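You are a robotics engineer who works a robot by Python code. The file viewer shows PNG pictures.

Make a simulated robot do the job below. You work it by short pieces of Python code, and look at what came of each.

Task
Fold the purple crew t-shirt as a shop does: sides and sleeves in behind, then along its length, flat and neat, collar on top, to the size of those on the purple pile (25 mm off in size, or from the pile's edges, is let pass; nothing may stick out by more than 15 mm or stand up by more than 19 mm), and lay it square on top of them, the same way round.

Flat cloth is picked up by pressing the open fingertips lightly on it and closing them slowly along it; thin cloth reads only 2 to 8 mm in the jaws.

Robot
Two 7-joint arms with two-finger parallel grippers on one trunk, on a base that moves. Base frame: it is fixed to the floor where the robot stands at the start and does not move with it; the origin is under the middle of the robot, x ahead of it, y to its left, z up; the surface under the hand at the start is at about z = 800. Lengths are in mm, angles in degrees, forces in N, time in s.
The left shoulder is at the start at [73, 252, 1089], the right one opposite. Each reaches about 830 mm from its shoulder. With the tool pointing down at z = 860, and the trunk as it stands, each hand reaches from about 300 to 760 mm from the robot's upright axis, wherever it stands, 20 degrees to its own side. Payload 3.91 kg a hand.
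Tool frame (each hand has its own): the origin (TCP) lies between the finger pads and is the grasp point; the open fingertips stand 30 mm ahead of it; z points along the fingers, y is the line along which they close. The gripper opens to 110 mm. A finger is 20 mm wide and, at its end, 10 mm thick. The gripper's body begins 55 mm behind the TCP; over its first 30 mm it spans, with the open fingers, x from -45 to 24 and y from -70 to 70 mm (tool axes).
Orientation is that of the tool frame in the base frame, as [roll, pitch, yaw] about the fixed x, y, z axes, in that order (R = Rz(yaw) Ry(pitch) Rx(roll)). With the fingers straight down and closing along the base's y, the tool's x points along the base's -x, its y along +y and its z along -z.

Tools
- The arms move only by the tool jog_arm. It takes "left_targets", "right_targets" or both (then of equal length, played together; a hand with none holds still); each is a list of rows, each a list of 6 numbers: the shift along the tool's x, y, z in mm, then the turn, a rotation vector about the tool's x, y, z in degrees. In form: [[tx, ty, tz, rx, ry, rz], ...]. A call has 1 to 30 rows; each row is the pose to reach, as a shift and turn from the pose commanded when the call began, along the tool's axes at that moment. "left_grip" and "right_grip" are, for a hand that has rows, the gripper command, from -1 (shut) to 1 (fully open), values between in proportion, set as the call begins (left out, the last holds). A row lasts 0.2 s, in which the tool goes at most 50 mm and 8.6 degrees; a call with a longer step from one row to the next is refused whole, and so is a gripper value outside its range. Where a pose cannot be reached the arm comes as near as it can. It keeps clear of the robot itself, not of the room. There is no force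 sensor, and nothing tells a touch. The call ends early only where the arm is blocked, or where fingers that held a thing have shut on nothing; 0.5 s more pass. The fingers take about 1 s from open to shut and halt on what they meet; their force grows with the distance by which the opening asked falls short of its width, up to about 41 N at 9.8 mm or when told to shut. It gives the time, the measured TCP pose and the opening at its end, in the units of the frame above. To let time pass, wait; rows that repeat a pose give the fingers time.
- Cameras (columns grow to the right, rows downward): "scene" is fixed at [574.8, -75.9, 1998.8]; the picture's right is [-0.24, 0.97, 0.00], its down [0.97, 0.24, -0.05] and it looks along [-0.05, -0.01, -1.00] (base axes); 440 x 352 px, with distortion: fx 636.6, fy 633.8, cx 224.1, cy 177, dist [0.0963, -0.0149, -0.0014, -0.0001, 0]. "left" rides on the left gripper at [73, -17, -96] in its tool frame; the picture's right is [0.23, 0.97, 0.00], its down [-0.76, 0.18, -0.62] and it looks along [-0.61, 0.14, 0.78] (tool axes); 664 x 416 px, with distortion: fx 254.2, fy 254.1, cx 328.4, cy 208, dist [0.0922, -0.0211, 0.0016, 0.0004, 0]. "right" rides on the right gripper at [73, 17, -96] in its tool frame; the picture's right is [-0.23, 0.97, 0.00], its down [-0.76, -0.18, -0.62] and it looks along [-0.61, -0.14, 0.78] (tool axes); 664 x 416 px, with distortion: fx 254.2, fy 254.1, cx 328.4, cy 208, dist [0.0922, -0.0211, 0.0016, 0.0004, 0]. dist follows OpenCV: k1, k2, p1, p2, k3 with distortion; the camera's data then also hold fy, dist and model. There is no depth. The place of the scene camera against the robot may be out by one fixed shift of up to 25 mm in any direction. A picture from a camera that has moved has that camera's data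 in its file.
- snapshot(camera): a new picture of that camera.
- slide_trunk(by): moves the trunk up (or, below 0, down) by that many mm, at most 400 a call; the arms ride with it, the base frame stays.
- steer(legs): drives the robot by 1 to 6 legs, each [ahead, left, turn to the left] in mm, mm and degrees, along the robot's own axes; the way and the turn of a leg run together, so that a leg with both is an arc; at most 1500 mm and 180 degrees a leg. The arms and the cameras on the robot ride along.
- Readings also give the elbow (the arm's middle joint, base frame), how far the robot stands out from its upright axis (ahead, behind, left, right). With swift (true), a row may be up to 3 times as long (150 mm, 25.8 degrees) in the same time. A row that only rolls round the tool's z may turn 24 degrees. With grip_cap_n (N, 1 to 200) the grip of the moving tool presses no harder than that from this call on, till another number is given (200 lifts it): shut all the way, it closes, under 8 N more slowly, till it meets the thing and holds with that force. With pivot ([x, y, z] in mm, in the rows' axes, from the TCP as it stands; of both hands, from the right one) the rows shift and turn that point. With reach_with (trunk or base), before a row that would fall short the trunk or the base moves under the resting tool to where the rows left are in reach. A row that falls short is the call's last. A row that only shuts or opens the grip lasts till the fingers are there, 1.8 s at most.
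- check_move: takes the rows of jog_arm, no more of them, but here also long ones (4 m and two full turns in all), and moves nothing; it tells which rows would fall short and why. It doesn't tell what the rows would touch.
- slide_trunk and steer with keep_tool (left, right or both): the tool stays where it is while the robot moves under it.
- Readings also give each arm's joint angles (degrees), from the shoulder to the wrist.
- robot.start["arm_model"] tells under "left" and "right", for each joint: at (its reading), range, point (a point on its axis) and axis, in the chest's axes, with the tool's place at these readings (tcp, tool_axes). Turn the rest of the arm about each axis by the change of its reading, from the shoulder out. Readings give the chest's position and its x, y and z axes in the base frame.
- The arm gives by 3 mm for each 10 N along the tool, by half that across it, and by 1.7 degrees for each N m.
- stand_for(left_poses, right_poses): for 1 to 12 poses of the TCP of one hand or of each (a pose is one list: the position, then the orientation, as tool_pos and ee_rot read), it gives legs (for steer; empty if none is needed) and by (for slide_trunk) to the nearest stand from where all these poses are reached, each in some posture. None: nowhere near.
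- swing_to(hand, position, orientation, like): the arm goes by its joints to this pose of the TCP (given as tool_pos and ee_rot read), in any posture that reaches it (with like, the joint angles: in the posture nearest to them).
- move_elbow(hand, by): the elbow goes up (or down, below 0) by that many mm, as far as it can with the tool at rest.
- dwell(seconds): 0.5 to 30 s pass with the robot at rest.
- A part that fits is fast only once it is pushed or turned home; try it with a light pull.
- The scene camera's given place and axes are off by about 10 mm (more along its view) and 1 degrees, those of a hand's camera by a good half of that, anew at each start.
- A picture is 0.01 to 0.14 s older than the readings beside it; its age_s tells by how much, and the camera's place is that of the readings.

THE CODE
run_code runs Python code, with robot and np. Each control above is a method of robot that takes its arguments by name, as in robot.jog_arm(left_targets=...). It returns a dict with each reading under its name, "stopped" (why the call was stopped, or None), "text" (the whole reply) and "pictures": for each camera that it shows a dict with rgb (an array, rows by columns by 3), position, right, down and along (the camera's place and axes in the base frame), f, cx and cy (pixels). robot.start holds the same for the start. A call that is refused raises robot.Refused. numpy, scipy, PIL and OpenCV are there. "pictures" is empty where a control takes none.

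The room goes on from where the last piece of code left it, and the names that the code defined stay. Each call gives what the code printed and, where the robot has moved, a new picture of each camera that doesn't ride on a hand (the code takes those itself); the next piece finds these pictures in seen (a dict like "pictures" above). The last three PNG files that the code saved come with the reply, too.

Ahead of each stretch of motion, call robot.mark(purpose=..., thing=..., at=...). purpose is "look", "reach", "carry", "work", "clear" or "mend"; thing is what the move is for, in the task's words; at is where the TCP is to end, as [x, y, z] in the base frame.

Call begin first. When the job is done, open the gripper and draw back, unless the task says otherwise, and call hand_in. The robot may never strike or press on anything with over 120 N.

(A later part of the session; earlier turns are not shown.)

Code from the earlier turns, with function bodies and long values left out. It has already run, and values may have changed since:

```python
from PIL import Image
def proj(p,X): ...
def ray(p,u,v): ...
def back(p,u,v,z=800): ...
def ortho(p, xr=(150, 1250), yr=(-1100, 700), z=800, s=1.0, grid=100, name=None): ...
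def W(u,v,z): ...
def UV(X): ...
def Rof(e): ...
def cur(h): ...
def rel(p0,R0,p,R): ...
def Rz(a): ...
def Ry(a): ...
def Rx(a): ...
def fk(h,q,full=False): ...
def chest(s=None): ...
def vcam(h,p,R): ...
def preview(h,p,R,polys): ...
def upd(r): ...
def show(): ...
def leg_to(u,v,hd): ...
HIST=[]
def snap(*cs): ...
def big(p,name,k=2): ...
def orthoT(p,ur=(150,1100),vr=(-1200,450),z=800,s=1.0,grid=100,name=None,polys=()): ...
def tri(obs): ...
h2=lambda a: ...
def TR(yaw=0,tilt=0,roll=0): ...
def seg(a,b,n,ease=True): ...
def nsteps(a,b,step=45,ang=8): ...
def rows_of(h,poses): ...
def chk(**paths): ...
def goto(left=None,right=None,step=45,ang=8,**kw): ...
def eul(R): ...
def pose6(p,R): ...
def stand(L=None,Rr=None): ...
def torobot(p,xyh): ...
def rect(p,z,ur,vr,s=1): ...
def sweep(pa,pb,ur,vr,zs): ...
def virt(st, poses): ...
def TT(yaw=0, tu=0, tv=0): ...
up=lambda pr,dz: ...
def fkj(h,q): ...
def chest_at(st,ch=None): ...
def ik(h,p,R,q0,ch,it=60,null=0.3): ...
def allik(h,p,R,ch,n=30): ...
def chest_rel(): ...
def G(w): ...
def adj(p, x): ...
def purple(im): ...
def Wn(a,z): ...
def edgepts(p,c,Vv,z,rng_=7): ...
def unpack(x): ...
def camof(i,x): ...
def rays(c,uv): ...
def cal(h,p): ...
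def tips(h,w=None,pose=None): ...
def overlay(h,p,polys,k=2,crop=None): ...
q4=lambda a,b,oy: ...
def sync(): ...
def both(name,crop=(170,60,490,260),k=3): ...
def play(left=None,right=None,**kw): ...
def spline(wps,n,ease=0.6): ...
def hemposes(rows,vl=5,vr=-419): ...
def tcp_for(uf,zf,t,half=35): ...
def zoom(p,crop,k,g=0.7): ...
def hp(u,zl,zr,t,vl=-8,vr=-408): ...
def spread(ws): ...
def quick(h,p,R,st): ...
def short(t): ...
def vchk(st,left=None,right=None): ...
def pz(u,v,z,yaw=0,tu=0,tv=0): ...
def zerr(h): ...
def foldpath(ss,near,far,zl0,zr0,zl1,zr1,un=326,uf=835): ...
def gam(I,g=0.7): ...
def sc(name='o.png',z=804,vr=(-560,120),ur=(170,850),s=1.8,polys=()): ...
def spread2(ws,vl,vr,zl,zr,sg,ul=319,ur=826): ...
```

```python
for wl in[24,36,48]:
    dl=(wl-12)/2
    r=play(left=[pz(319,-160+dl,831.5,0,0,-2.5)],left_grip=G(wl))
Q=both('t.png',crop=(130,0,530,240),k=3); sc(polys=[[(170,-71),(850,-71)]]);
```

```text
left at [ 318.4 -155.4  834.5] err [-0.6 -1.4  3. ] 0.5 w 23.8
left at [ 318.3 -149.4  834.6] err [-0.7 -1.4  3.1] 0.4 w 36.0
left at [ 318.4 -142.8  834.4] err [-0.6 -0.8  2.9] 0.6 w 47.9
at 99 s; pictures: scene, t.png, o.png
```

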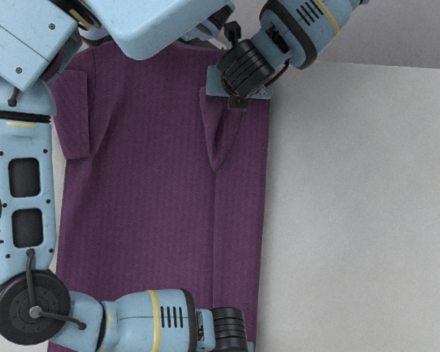

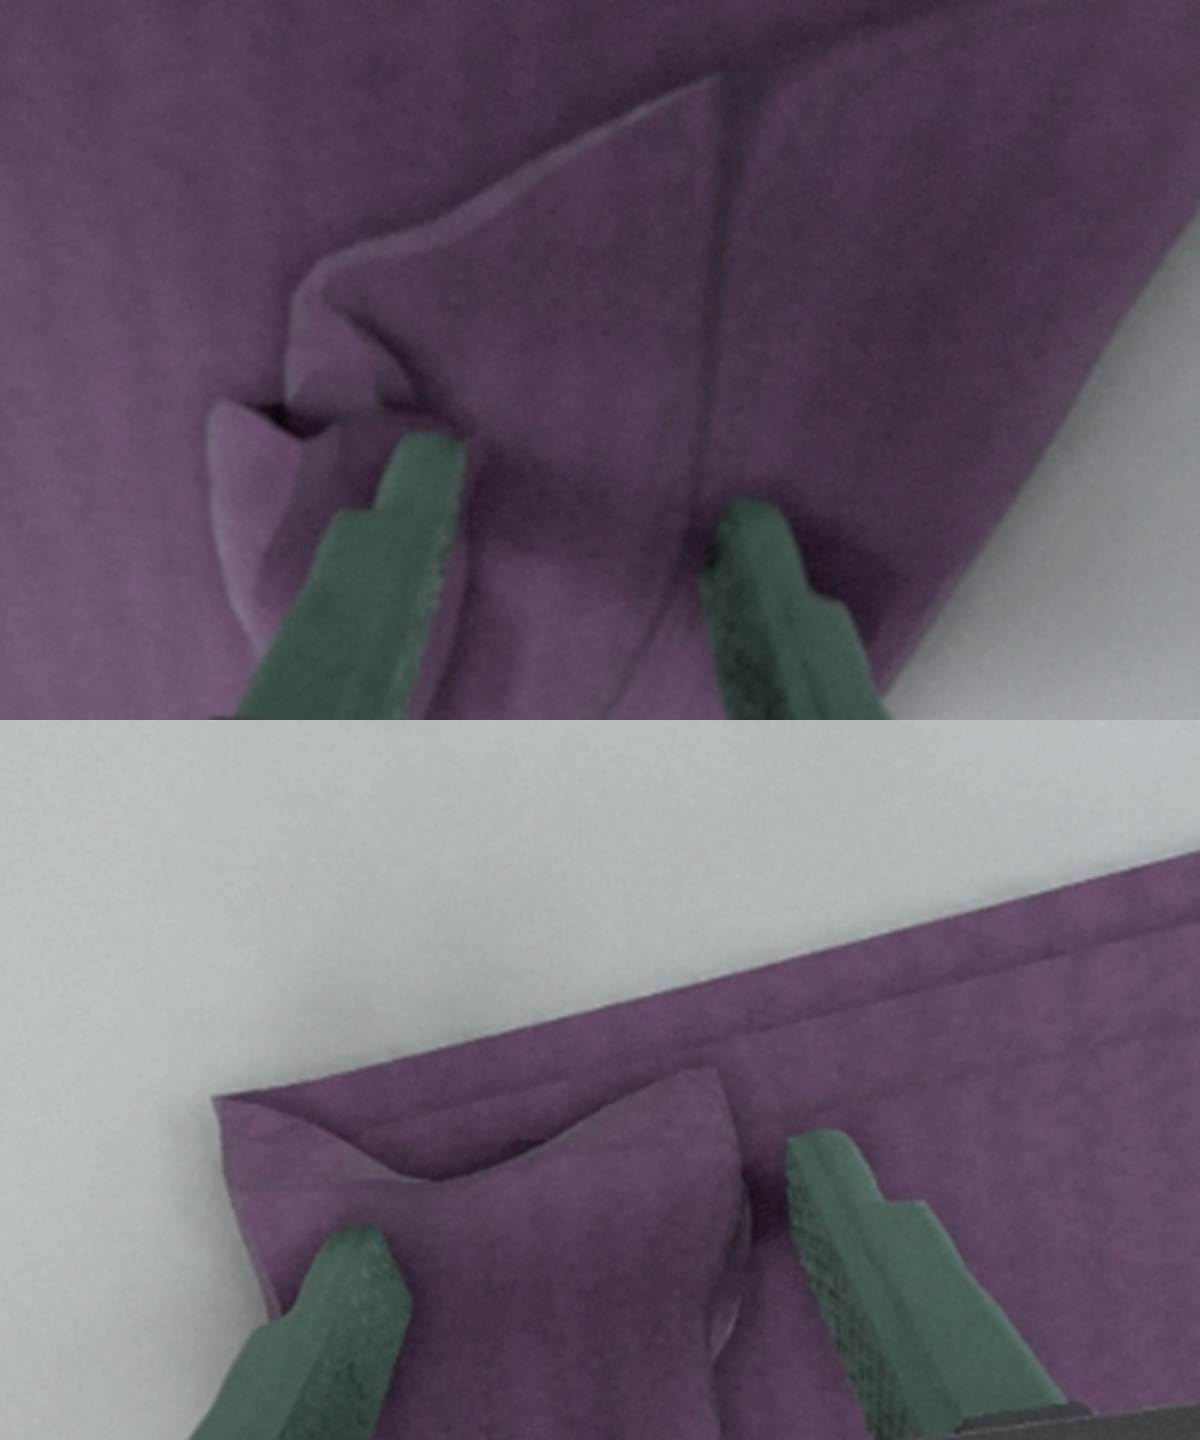

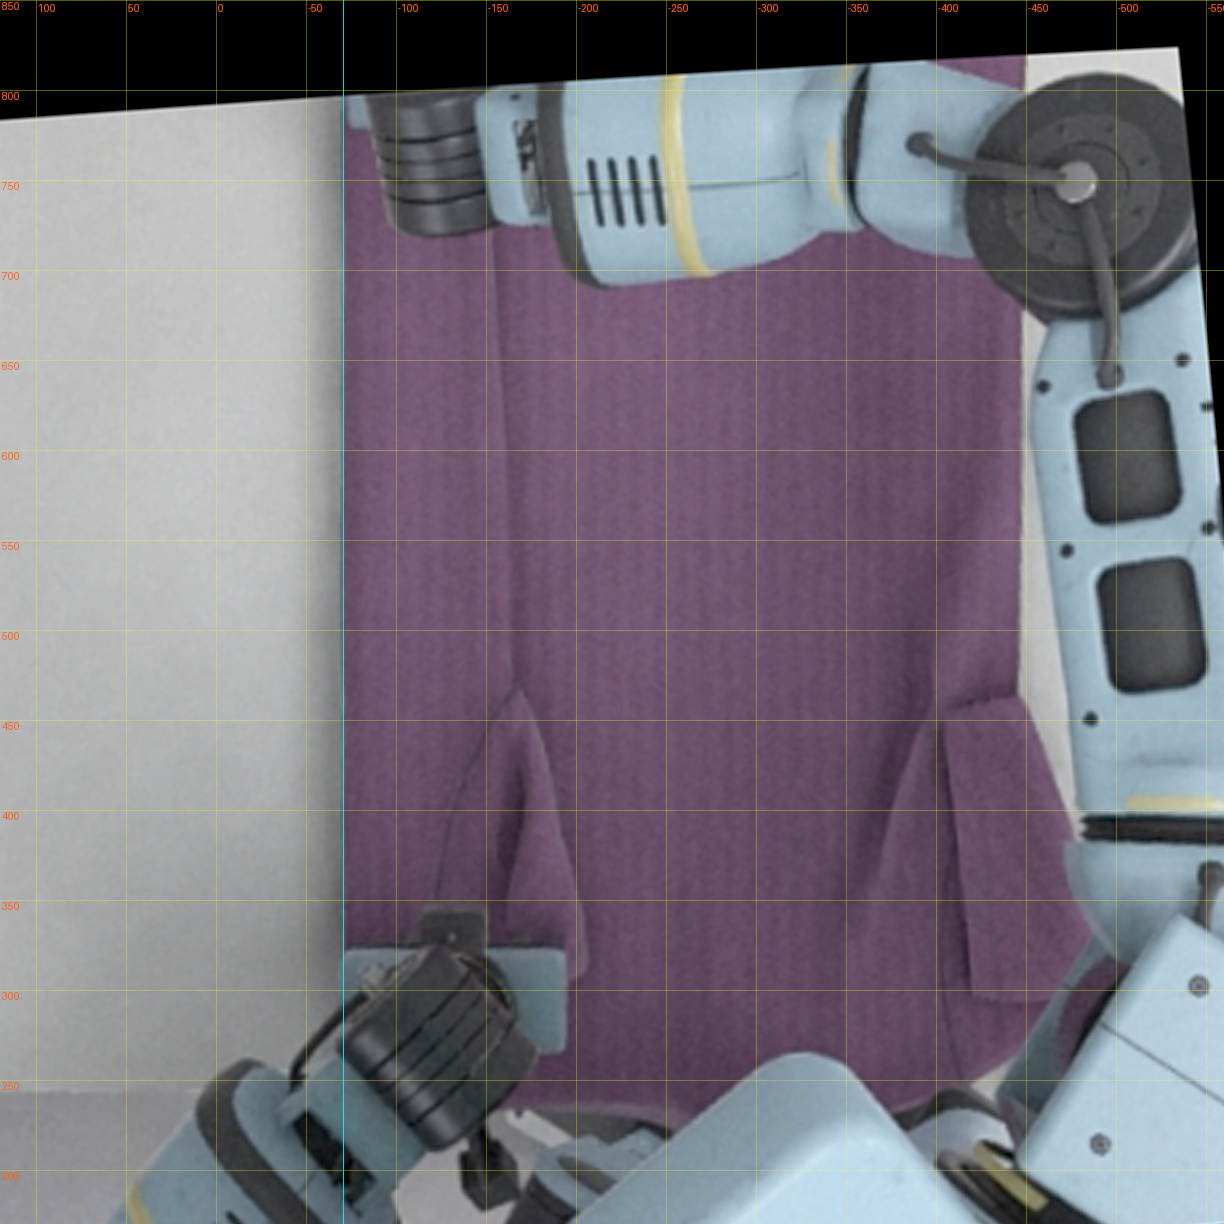

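```python
robot.mark(purpose='clear',thing='left side of the t-shirt',at=list(W(319,-190,905)))
r=play(left=[pz(319,-142,842),pz(319,-146,865),pz(319,-165,892),pz(319,-190,905)],right=[pz(826,-135,848,180,30),pz(828,-137,870,180,30),pz(832,-144,897,180,30),pz(835,-150,910,180,30)])
Q=snap('left','right'); P9=Q
a=orthoT(cal('left',Q['left']),z=806,vr=(-300,-40),ur=(200,480),s=2.4,grid=20); b=orthoT(cal('right',Q['right']),z=809,vr=(-300,-40),ur=(640,920),s=2.4,grid=20)
gam(np.hstack([a,b])).save('t.png')
robot.mark(purpose='reach',thing='right side and sleeve of the t-shirt',at=list(W(318,-480,830)))
r=upd(robot.steer(legs=[leg_to(110,-615,9.7+58)])); sync(); show()
Q=snap('left','right'); P10=Q
a=orthoT(cal('left',Q['left']),z=804,vr=(-580,-320),ur=(200,480),s=2.4,grid=20); b=orthoT(cal('right',Q['right']),z=809,vr=(-580,-320),ur=(640,920),s=2.4,grid=20)
gam(np.hstack([a,b])).save('t2.png')
sc(polys=[[(170,-71),(850,-71)],[(170,-348),(850,-348)]]);
```

```text
left at [ 318.9 -190.2  905.7] err [-0.1 -0.2  0.7] 0.2 w 47.9
right at [ 834.8 -149.5  910. ] err [-0.2  0.5  0. ] 0.3 w 76.2
t 102.6 base [213.8, -585.4, 67.3] uv [ 112. -613.] chest [222.6, -560.0, 1201.5] [0.3576, 0.8671, -0.3467] out [580.0, 280.0, 310.0, 610.0]
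left uvz [ 318.3 -473.9  905.5] [-180.0, 0.0, -170.2] w 47.9 q [86.4, -6.9, -92.9, 111.5, 67.8, -98.6, 59.7]
right uvz [ 834.6 -434.1  910.5] [-179.8, -29.9, 9.8] w 76.2 q [105.0, 65.1, -103.4, 91.0, 55.8, -71.3, -85.5]
at 103 s; pictures: scene, t.png, t2.png, o.png
```

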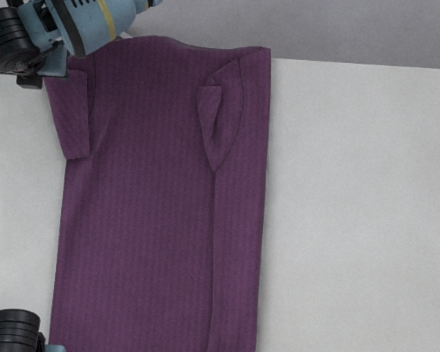

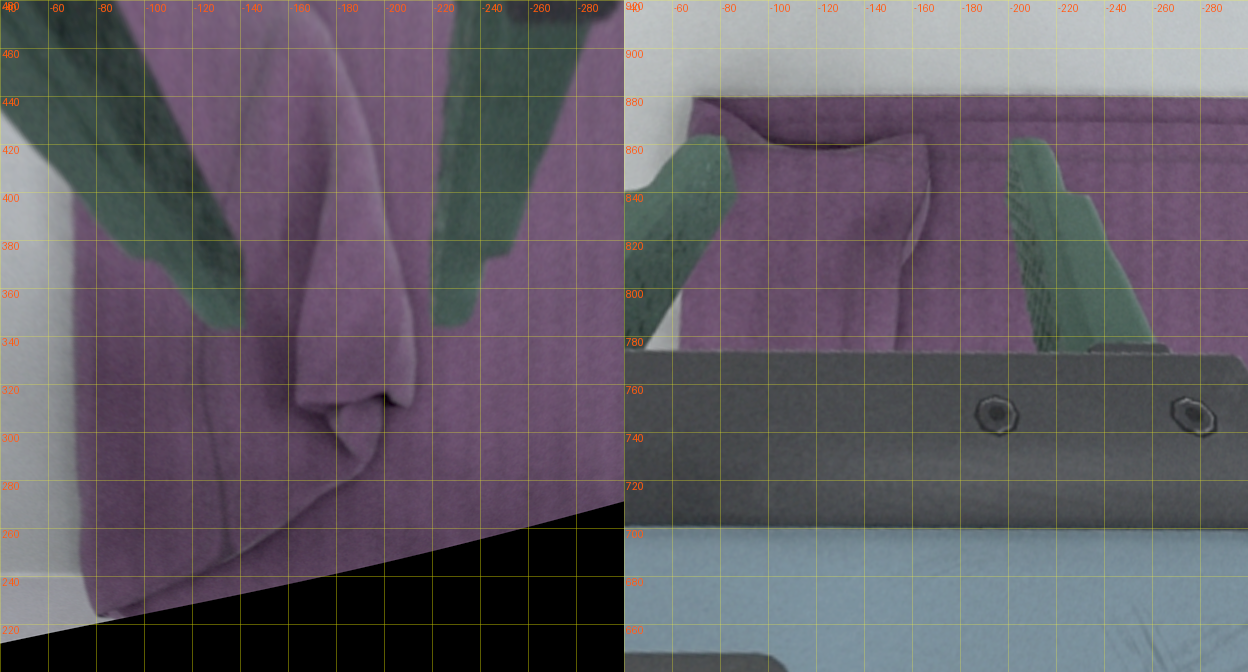

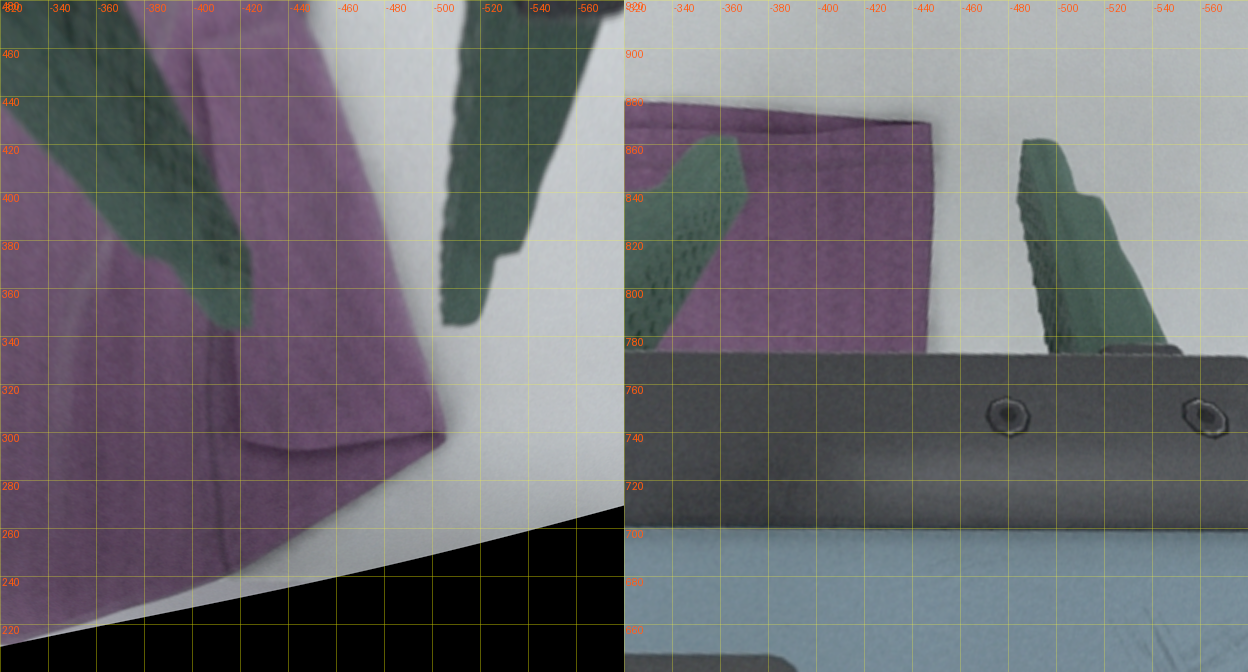

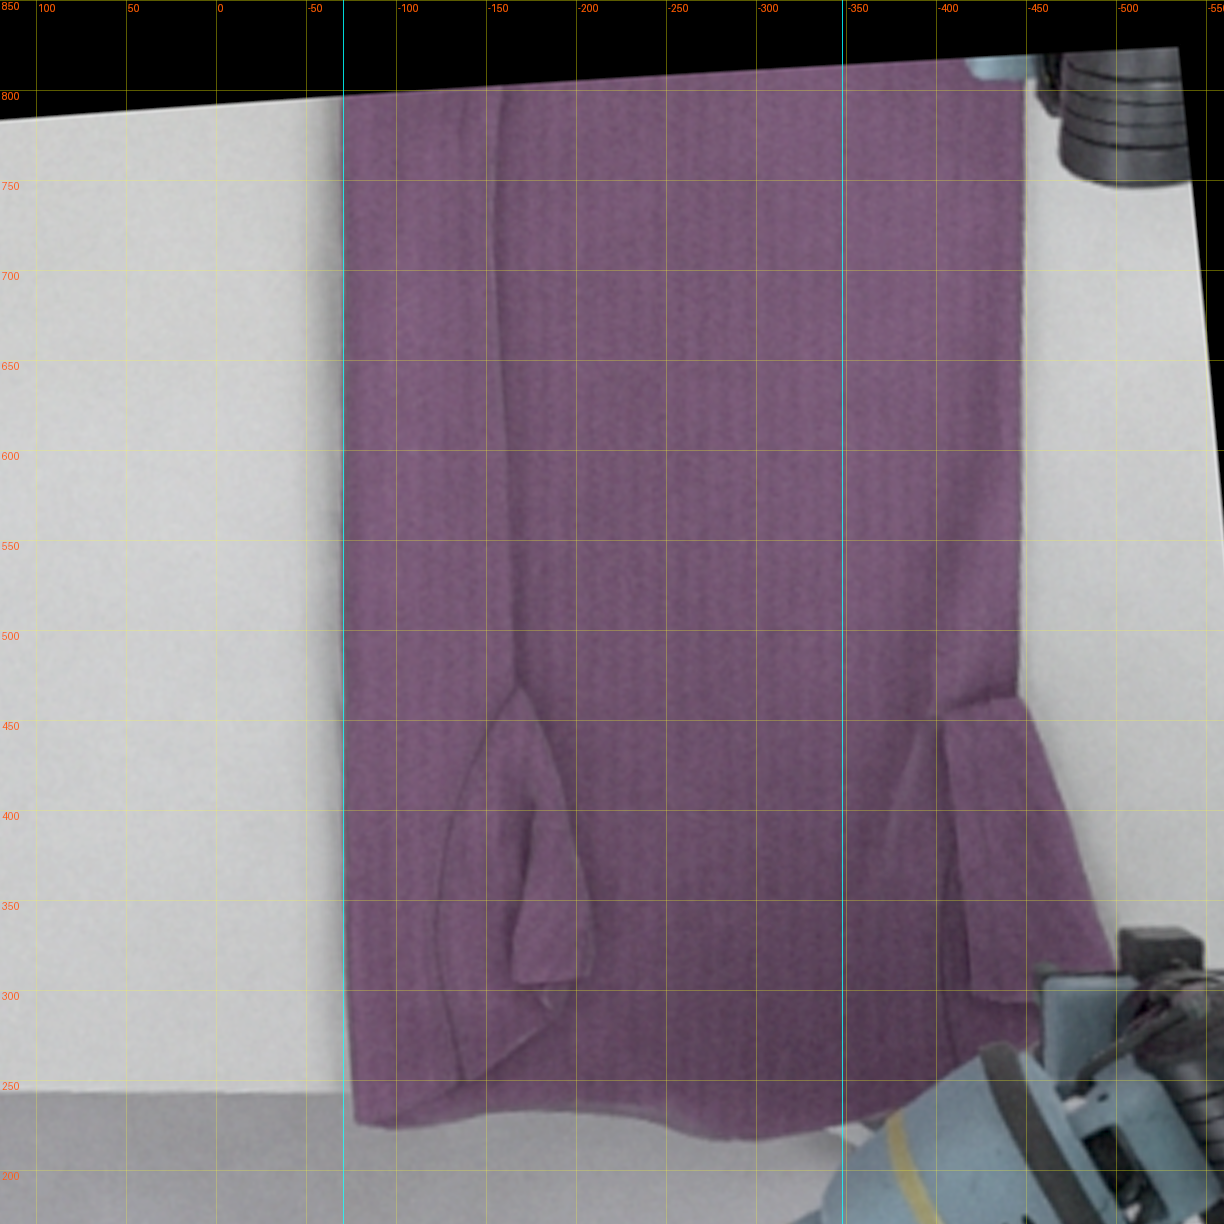

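```python
FR=dict(near=(-470,-215),far=(-420,-275),zl0=829,zr0=835,zl1=841,zr1=845,un=320)
pp=foldpath(np.linspace(0,1,8),**FR)
t=short(chk(left=[pz(320,-484,829)]+pp['left'],right=[pz(835,-434,835,180,30)]+pp['right'])); print(t)
if t=='ok':
    robot.mark(purpose='reach',thing='right side and sleeve of the t-shirt',at=list(W(320,-484,829)))
    zl,zr=828,833.5
    L=[pz(319,-478,895),pz(320,-483,875),pz(320,-484,856),pz(320,-484,842),pz(320,-484,833),pz(320,-484,zl)]
    R_=[pz(835,-434,z,180,30) for z in[900,880,861,847,838,zr]]
    r=play(left=L,right=R_,left_grip=G(32),right_grip=G(30))
    Q=both('t.png',crop=(170,60,490,260),k=3)
```

```text
ok
left at [ 319.9 -484.7  831.5] err [-0.1 -0.7  3.5] 0.3 w 32.0
right at [ 835.4 -433.9  837.1] err [0.4 0.1 3.6] 0.3 w 29.6
at 104 s; pictures: scene, t.png
```

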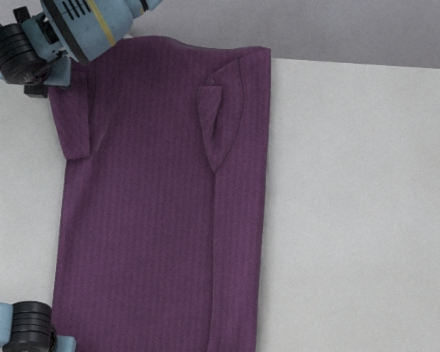

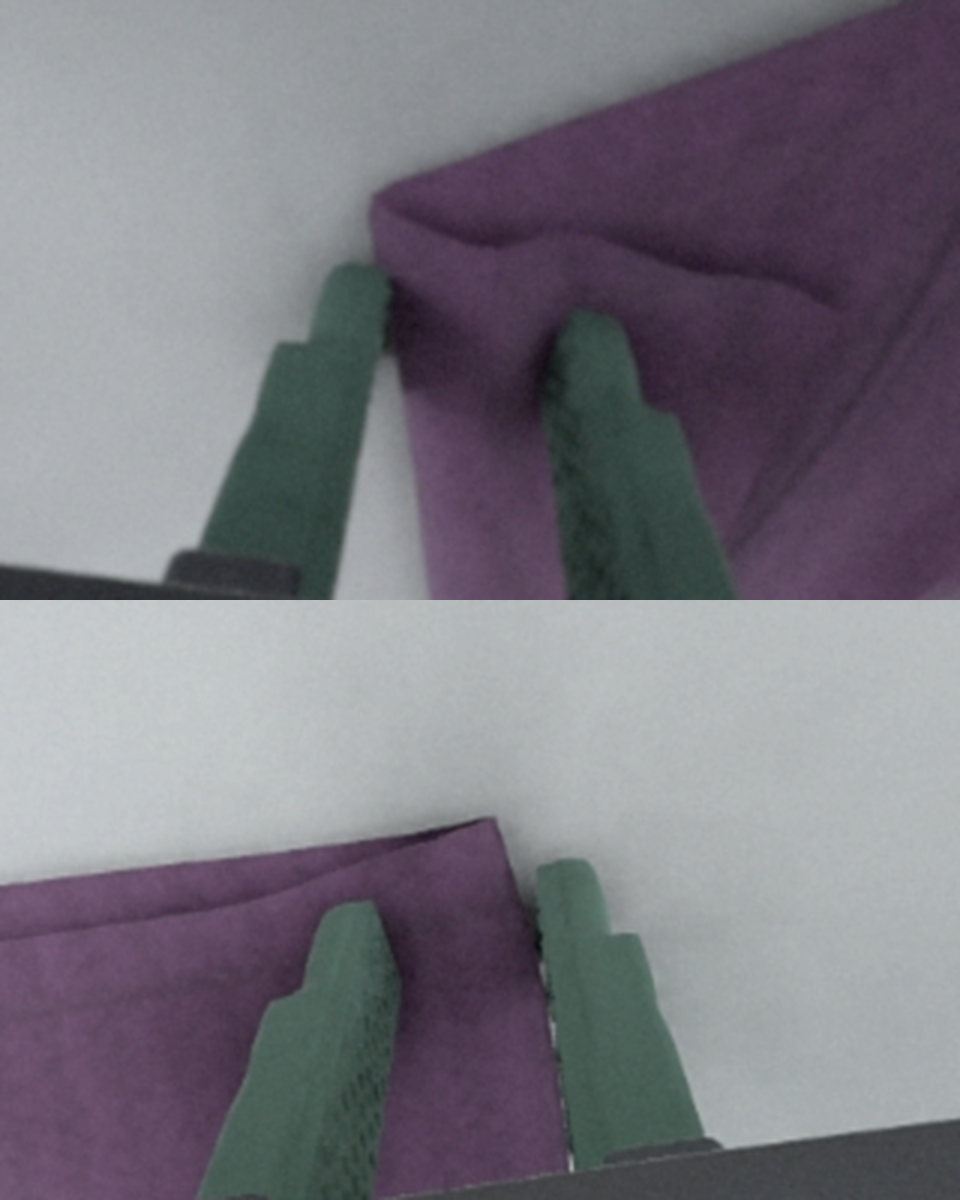

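```python
robot.mark(purpose='work',thing='pinch the right side of the t-shirt',at=list(W(320,-470,zl)))
for f in[0.33,0.66,1]:
    wl,wr=32*(1-f),30*(1-f)
    r=play(left=[pz(320,-484+(32-max(wl,5))/2,zl)],right=[pz(835,-434+(30-max(wr,3))/2,zr,180,30)],left_grip=G(wl),right_grip=G(wr))
Q=both('t.png',crop=(170,60,490,260),k=3)
```

```text
left at [ 319.6 -480.5  831.6] err [-0.4 -1.8  3.6] 0.4 w 21.8
right at [ 835.2 -429.6  837.1] err [ 0.2 -0.5  3.6] 0.3 w 19.4
left at [ 320.1 -474.2  831.6] err [ 0.1 -0.8  3.6] 0.4 w 9.5
right at [ 835.  -424.1  837. ] err [-0.  -0.   3.5] 0.3 w 8.8
left at [ 319.8 -472.2  831.7] err [-0.2 -1.7  3.7] 0.4 w 3.7
right at [ 834.6 -421.   837. ] err [-0.4 -0.5  3.5] 0.5 w 2.4
at 107 s; pictures: scene, t.png
```

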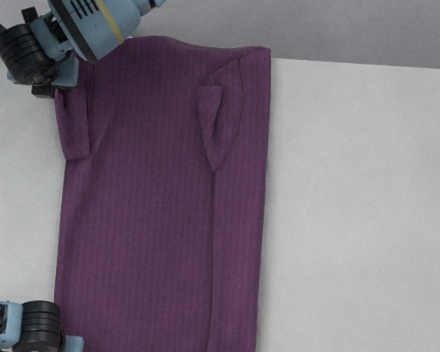

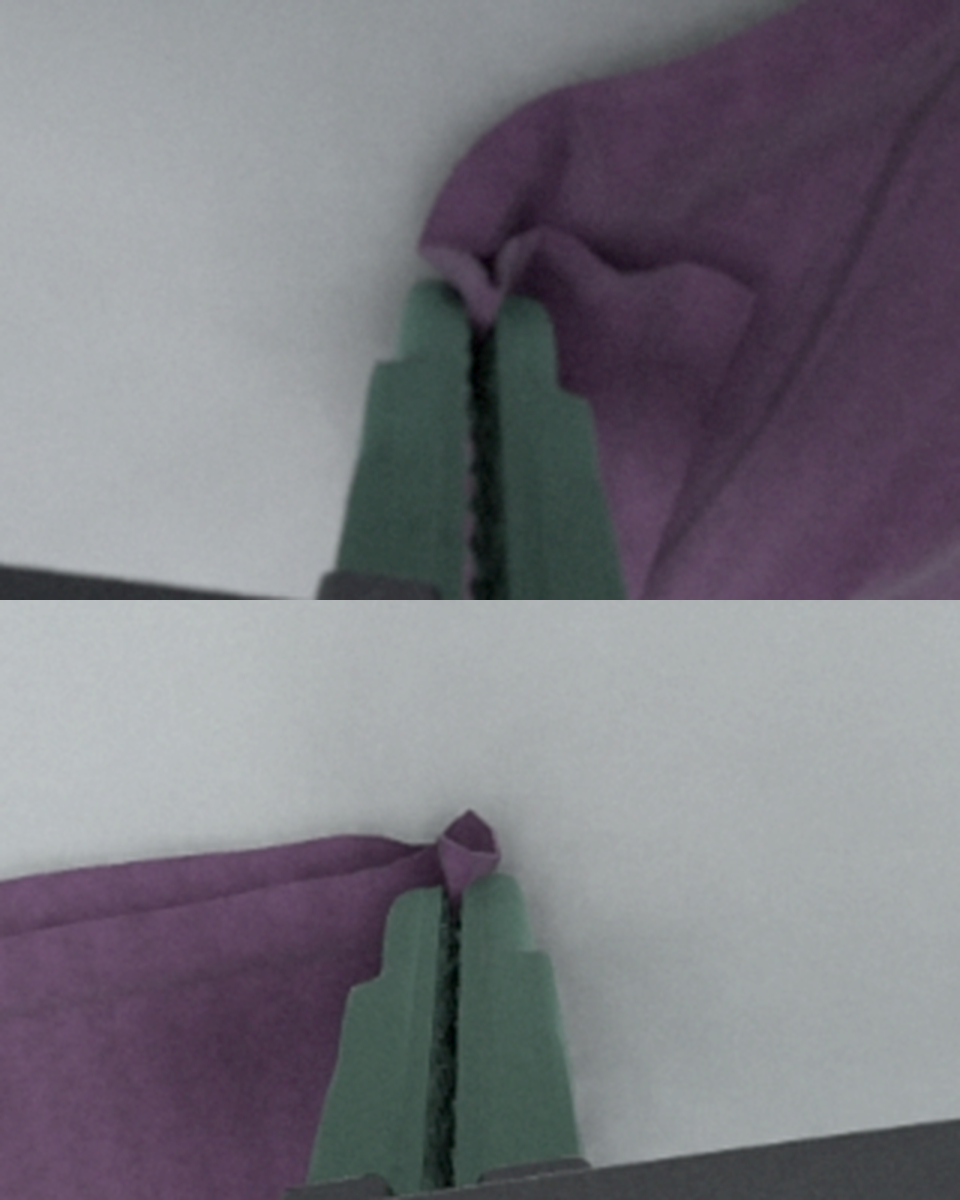

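```python
FR=dict(near=(-471,-207),far=(-420.5,-274),zl0=829,zr0=835,zl1=843,zr1=845,un=320)
pp=foldpath([0.02,0.06,0.12,0.2,0.28,0.36,0.44,0.52,0.6,0.68,0.76,0.83,0.88,0.92,0.94],**FR); t=short(chk(**pp)); print(t)
robot.mark(purpose='work',thing='fold the right side and sleeve in',at=list(W(320,-207,843)))
if t=='ok': r=play(**pp)
Q=both('t.png',crop=(0,0,664,280),k=2)
sc(polys=[[(170,-70),(850,-70)],[(170,-347),(850,-347)]]);
```

```text
ok
left at [ 319.2 -222.9  859.3] err [-0.8 -0.   0.2] 0.2 w 3.7
right at [ 835.2 -282.8  854.3] err [0.2 0.  0.3] 0.1 w 2.4
at 110 s; pictures: scene, t.png, o.png
```

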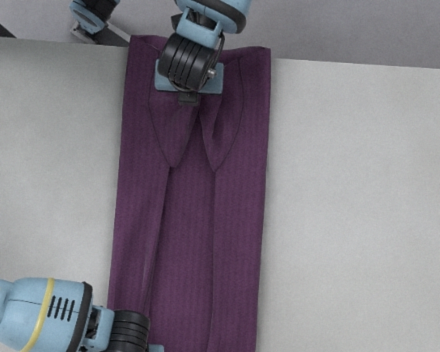

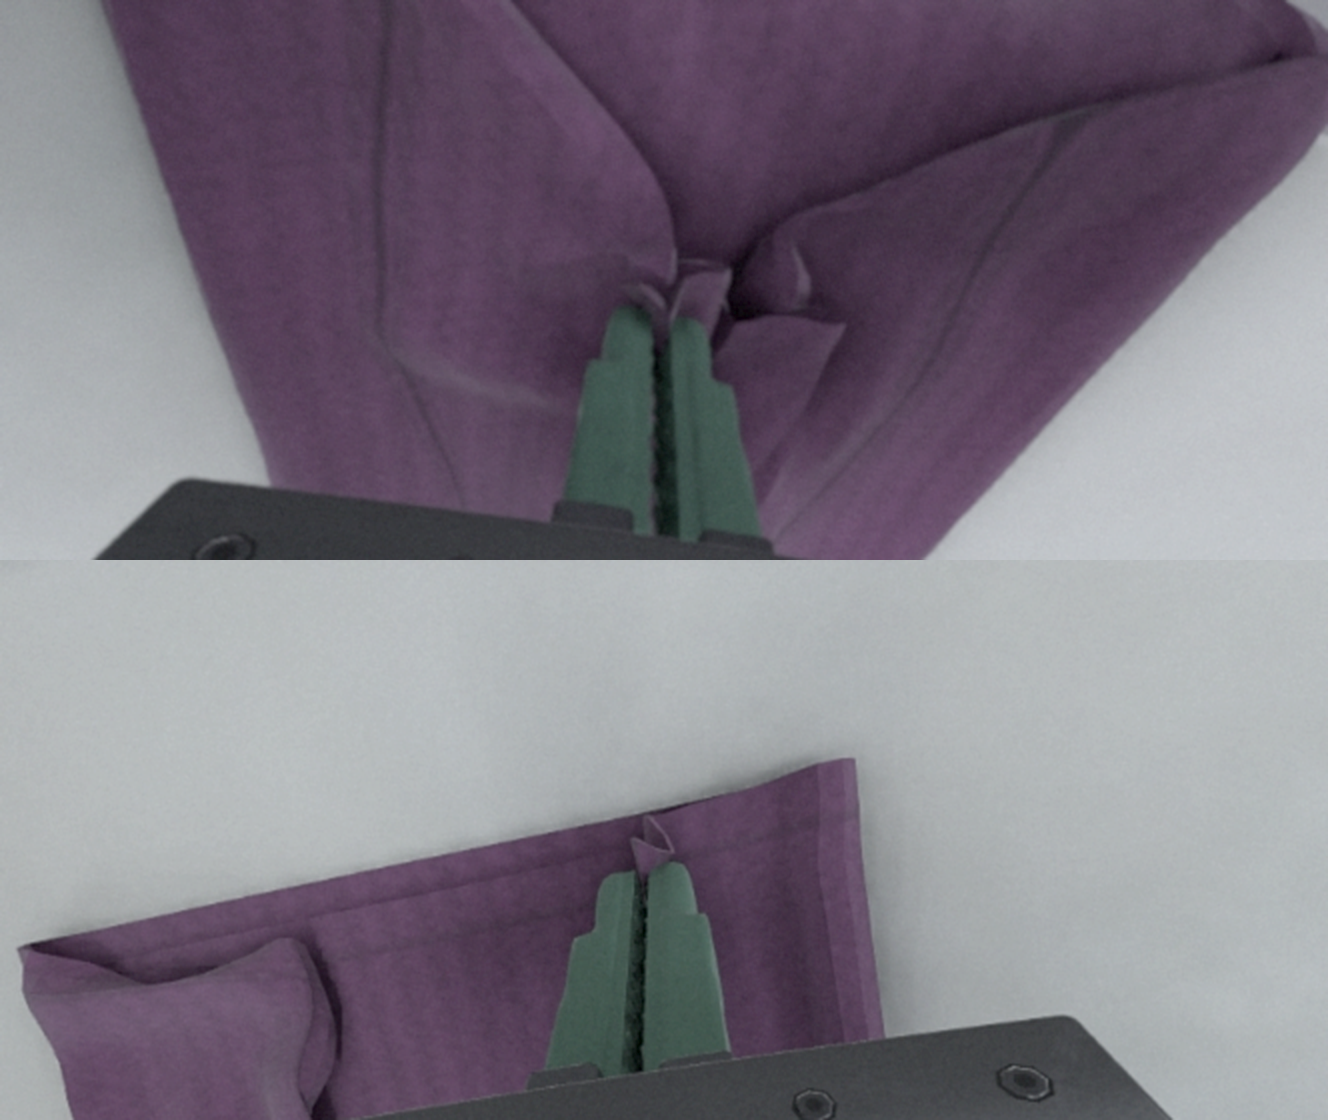

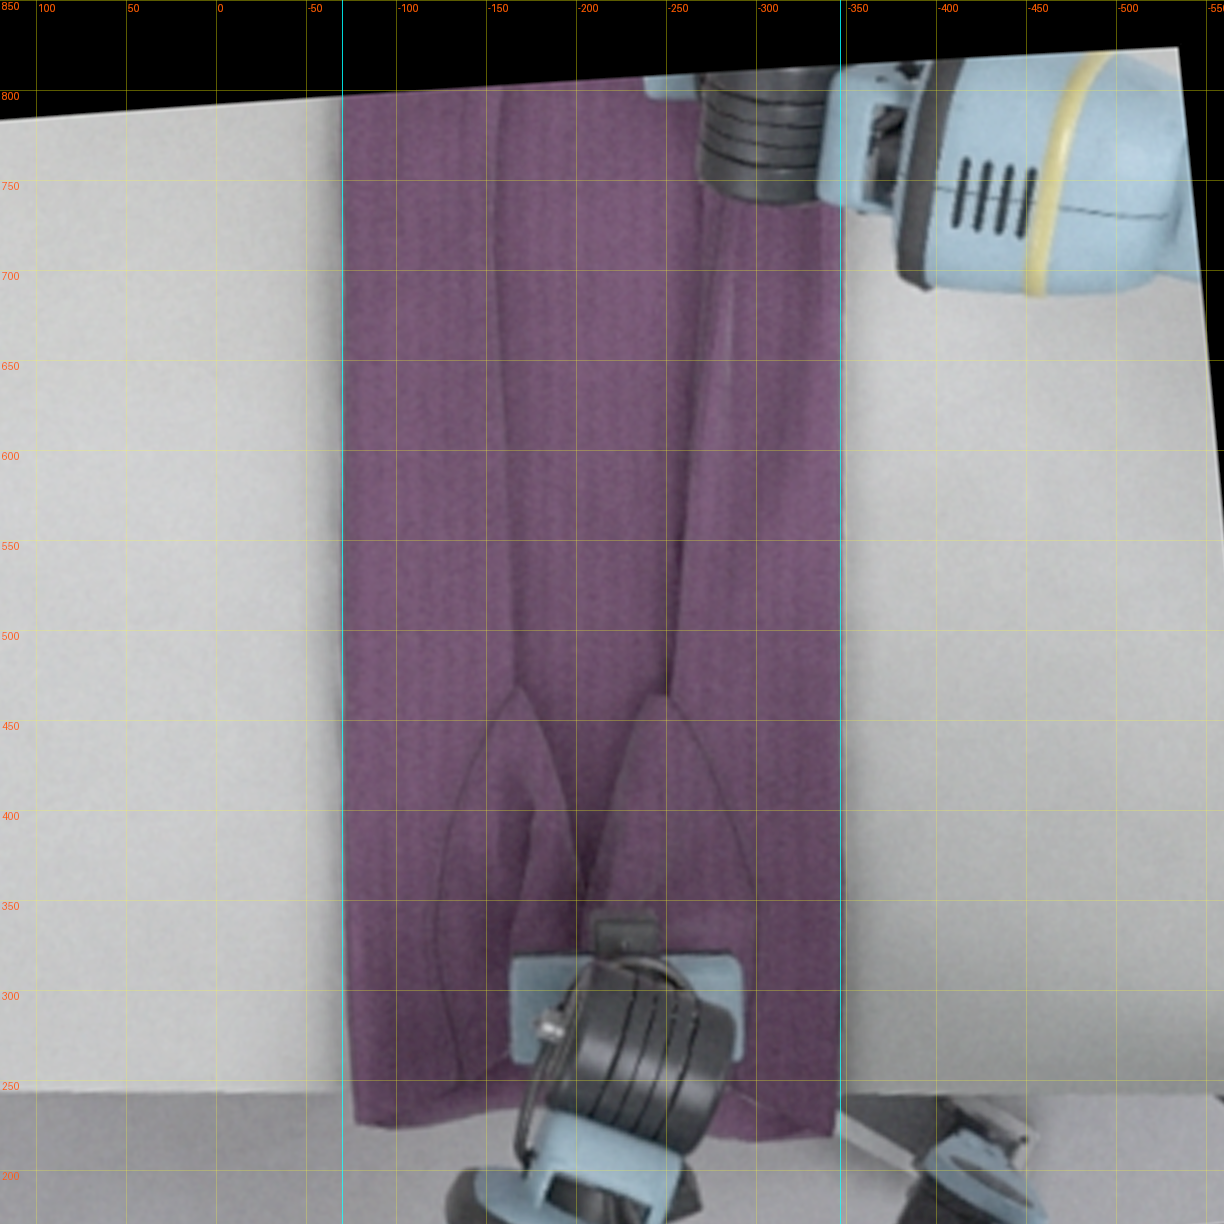

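```python
r=play(left=[pz(320,-221,851),pz(320,-219,842)],right=[pz(835,-281,849,180,30),pz(835,-279,843,180,30)])
robot.mark(purpose='clear',thing='right side of the t-shirt',at=list(W(320,-220,905)))
r=play(left=[pz(320,-218,841),pz(320,-217,841)],right=[pz(835,-271,842,180,30),pz(835,-264,841,180,30)],left_grip=G(22),right_grip=G(32))
r=play(left=[pz(320,-217,850),pz(320,-218,872),pz(320,-220,895),pz(320,-220,905)],right=[pz(835,-261,850,180,30),pz(835,-260,872,180,30),pz(835,-275,897,180,30),pz(835,-290,905,180,30)])
Q=both('t.png',crop=(0,0,664,280),k=2); P11=Q
sc(polys=[[(170,-70),(850,-70)],[(170,-347),(850,-347)]]);
```

```text
left at [ 319.8 -219.5  842.5] err [-0.2 -0.5  0.5] 0.3 w 3.7
right at [ 834.7 -279.2  844.3] err [-0.3 -0.2  1.3] 0.2 w 2.4
left at [ 319.7 -217.5  840.6] err [-0.3 -0.5 -0.4] 0.2 w 21.4
right at [ 835.2 -264.4  840.9] err [ 0.2 -0.4 -0.1] 0.3 w 31.3
left at [ 319.4 -220.2  904.6] err [-0.6 -0.2 -0.4] 0.2 w 21.8
right at [ 834.8 -290.2  904.9] err [-0.2 -0.2 -0.1] 0.1 w 31.3
at 113 s; pictures: scene, t.png, o.png
```

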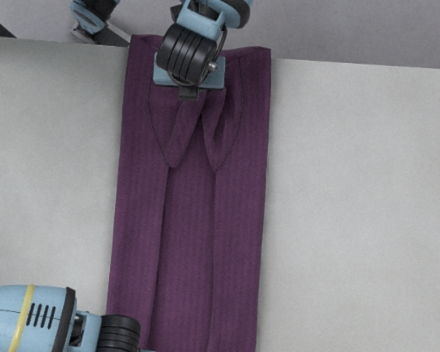

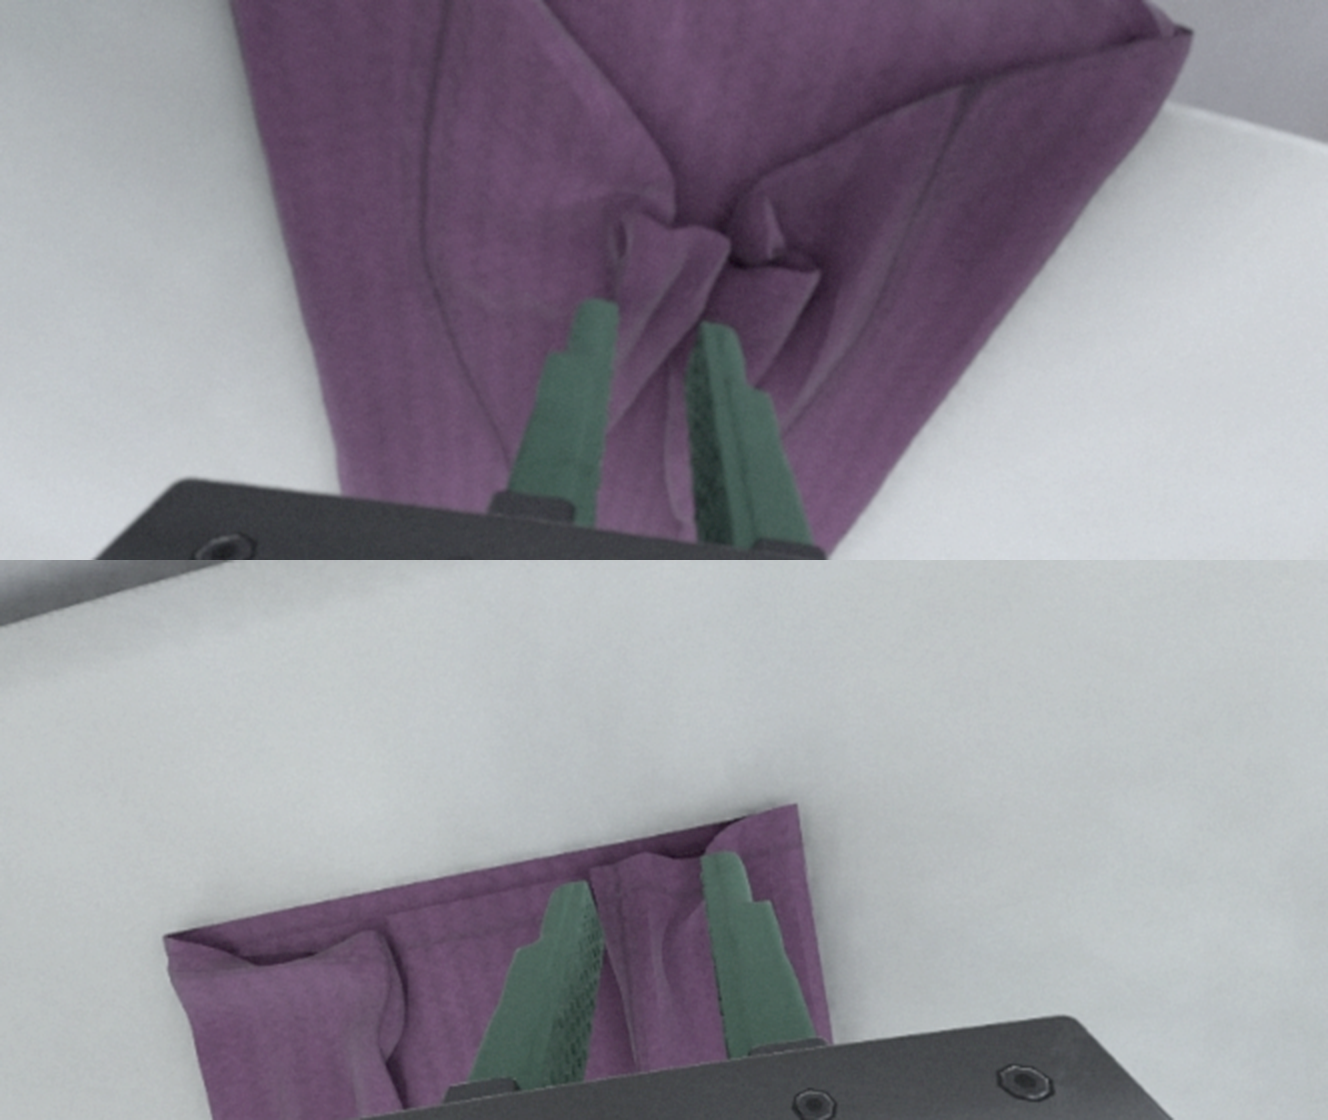

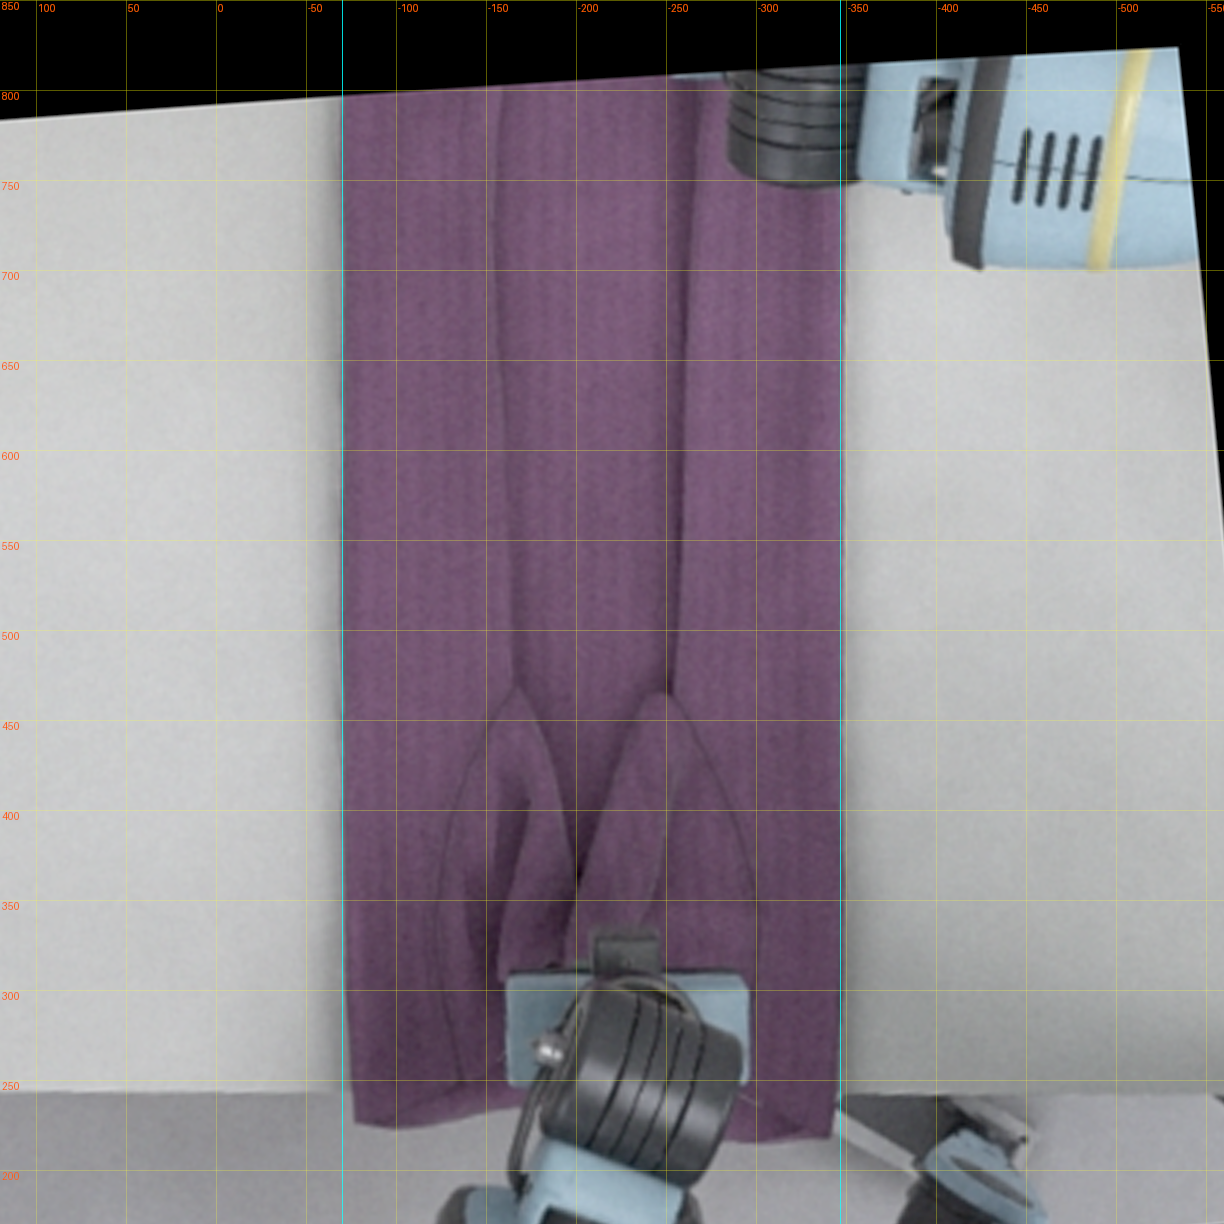

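```python
Ls=[(t,p) for c,t,p in HIST if c=='left']; print([(t,UV(p['position']).round().tolist()) for t,p in Ls[-5:]])
pa=cal('left',Ls[-2][1]); pb=cal('left',Ls[-1][1]); pc=cal('left',P9['left'])
gam(np.vstack([zoom(Ls[-1][1],(260,70,460,220),5,1),zoom(P9['left'],(220,70,420,220),5,1)])).save('t.png')
X,e=tri([(pa,h2(845),h2(323)),(pb,h2(820),h2(271))]); print(UV(X).round(1),e)
X,e=tri([(pa,h2(1058),h2(119)),(pb,h2(968),h2(88))]); print('seam',UV(X).round(1),e)
```

```text
[(102.6, [245.0, -490.0, 1002.0]), (104.3, [247.0, -501.0, 927.0]), (106.6, [247.0, -488.0, 927.0]), (110.1, [246.0, -239.0, 955.0]), (113.3, [246.0, -237.0, 1001.0])]
[ 326.1 -139.1  769.5] [2.4, 2.1]
seam [ 248.1 -132.2  801.7] [1.2, 1.0]
at 113 s; pictures: t.png
```

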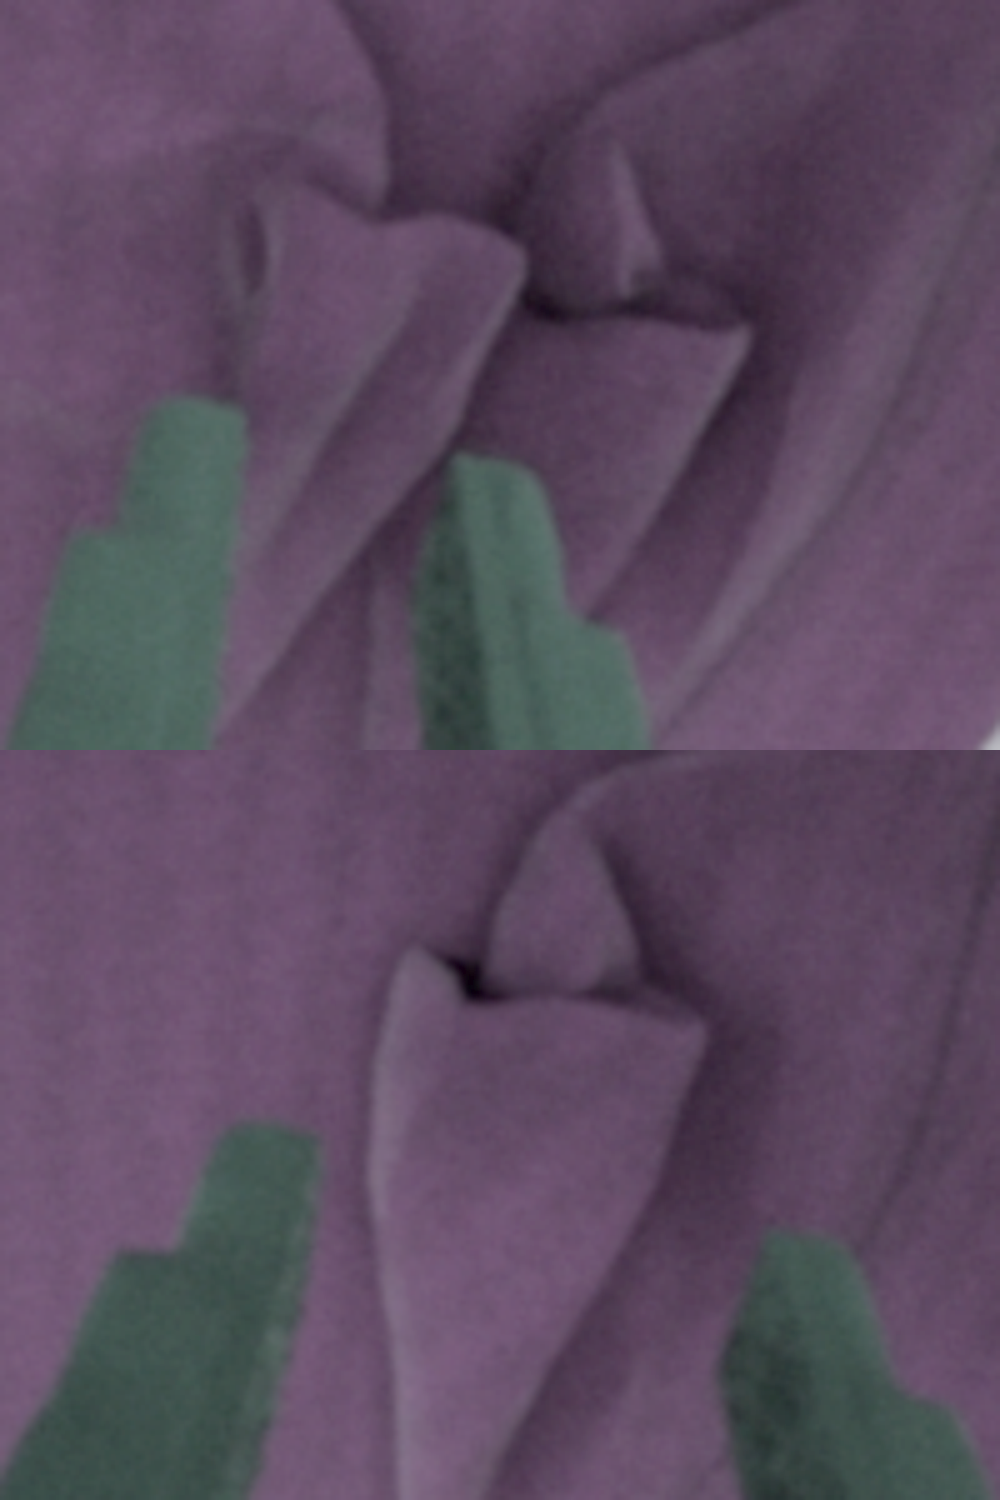

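```python
ps=cal('scene',snap('scene')['scene'])
for z in[800,810,820,830]:
    print(z,'hand L corner',UV(back(pb,h2(820),h2(271),z)).round(),'R corner',UV(back(pb,h2(730),h2(241),z)).round(), 'scene',UV(back(ps,*proj(ps,W(305,-157,804)),z)).round())
gam(orthoT(ps,z=815,vr=(-300,-100),ur=(240,480),s=4,grid=20),0.6).save('a.png')
gam(orthoT(pb,z=815,vr=(-300,-100),ur=(240,480),s=4,grid=20),0.8).save('b.png')
Image.fromarray(np.hstack([np.array(Image.open('a.png')),np.array(Image.open('b.png'))])).save('t.png')
```

```text
800 hand L corner [ 314. -151.  800.] R corner [ 311. -191.  800.] scene [ 304. -157.  800.]
810 hand L corner [ 311. -155.  810.] R corner [ 307. -193.  810.] scene [ 306. -157.  810.]
820 hand L corner [ 307. -159.  820.] R corner [ 304. -195.  820.] scene [ 308. -157.  820.]
830 hand L corner [ 304. -163.  830.] R corner [ 301. -197.  830.] scene [ 310. -157.  830.]
at 113 s; pictures: a.png, b.png, t.png
```

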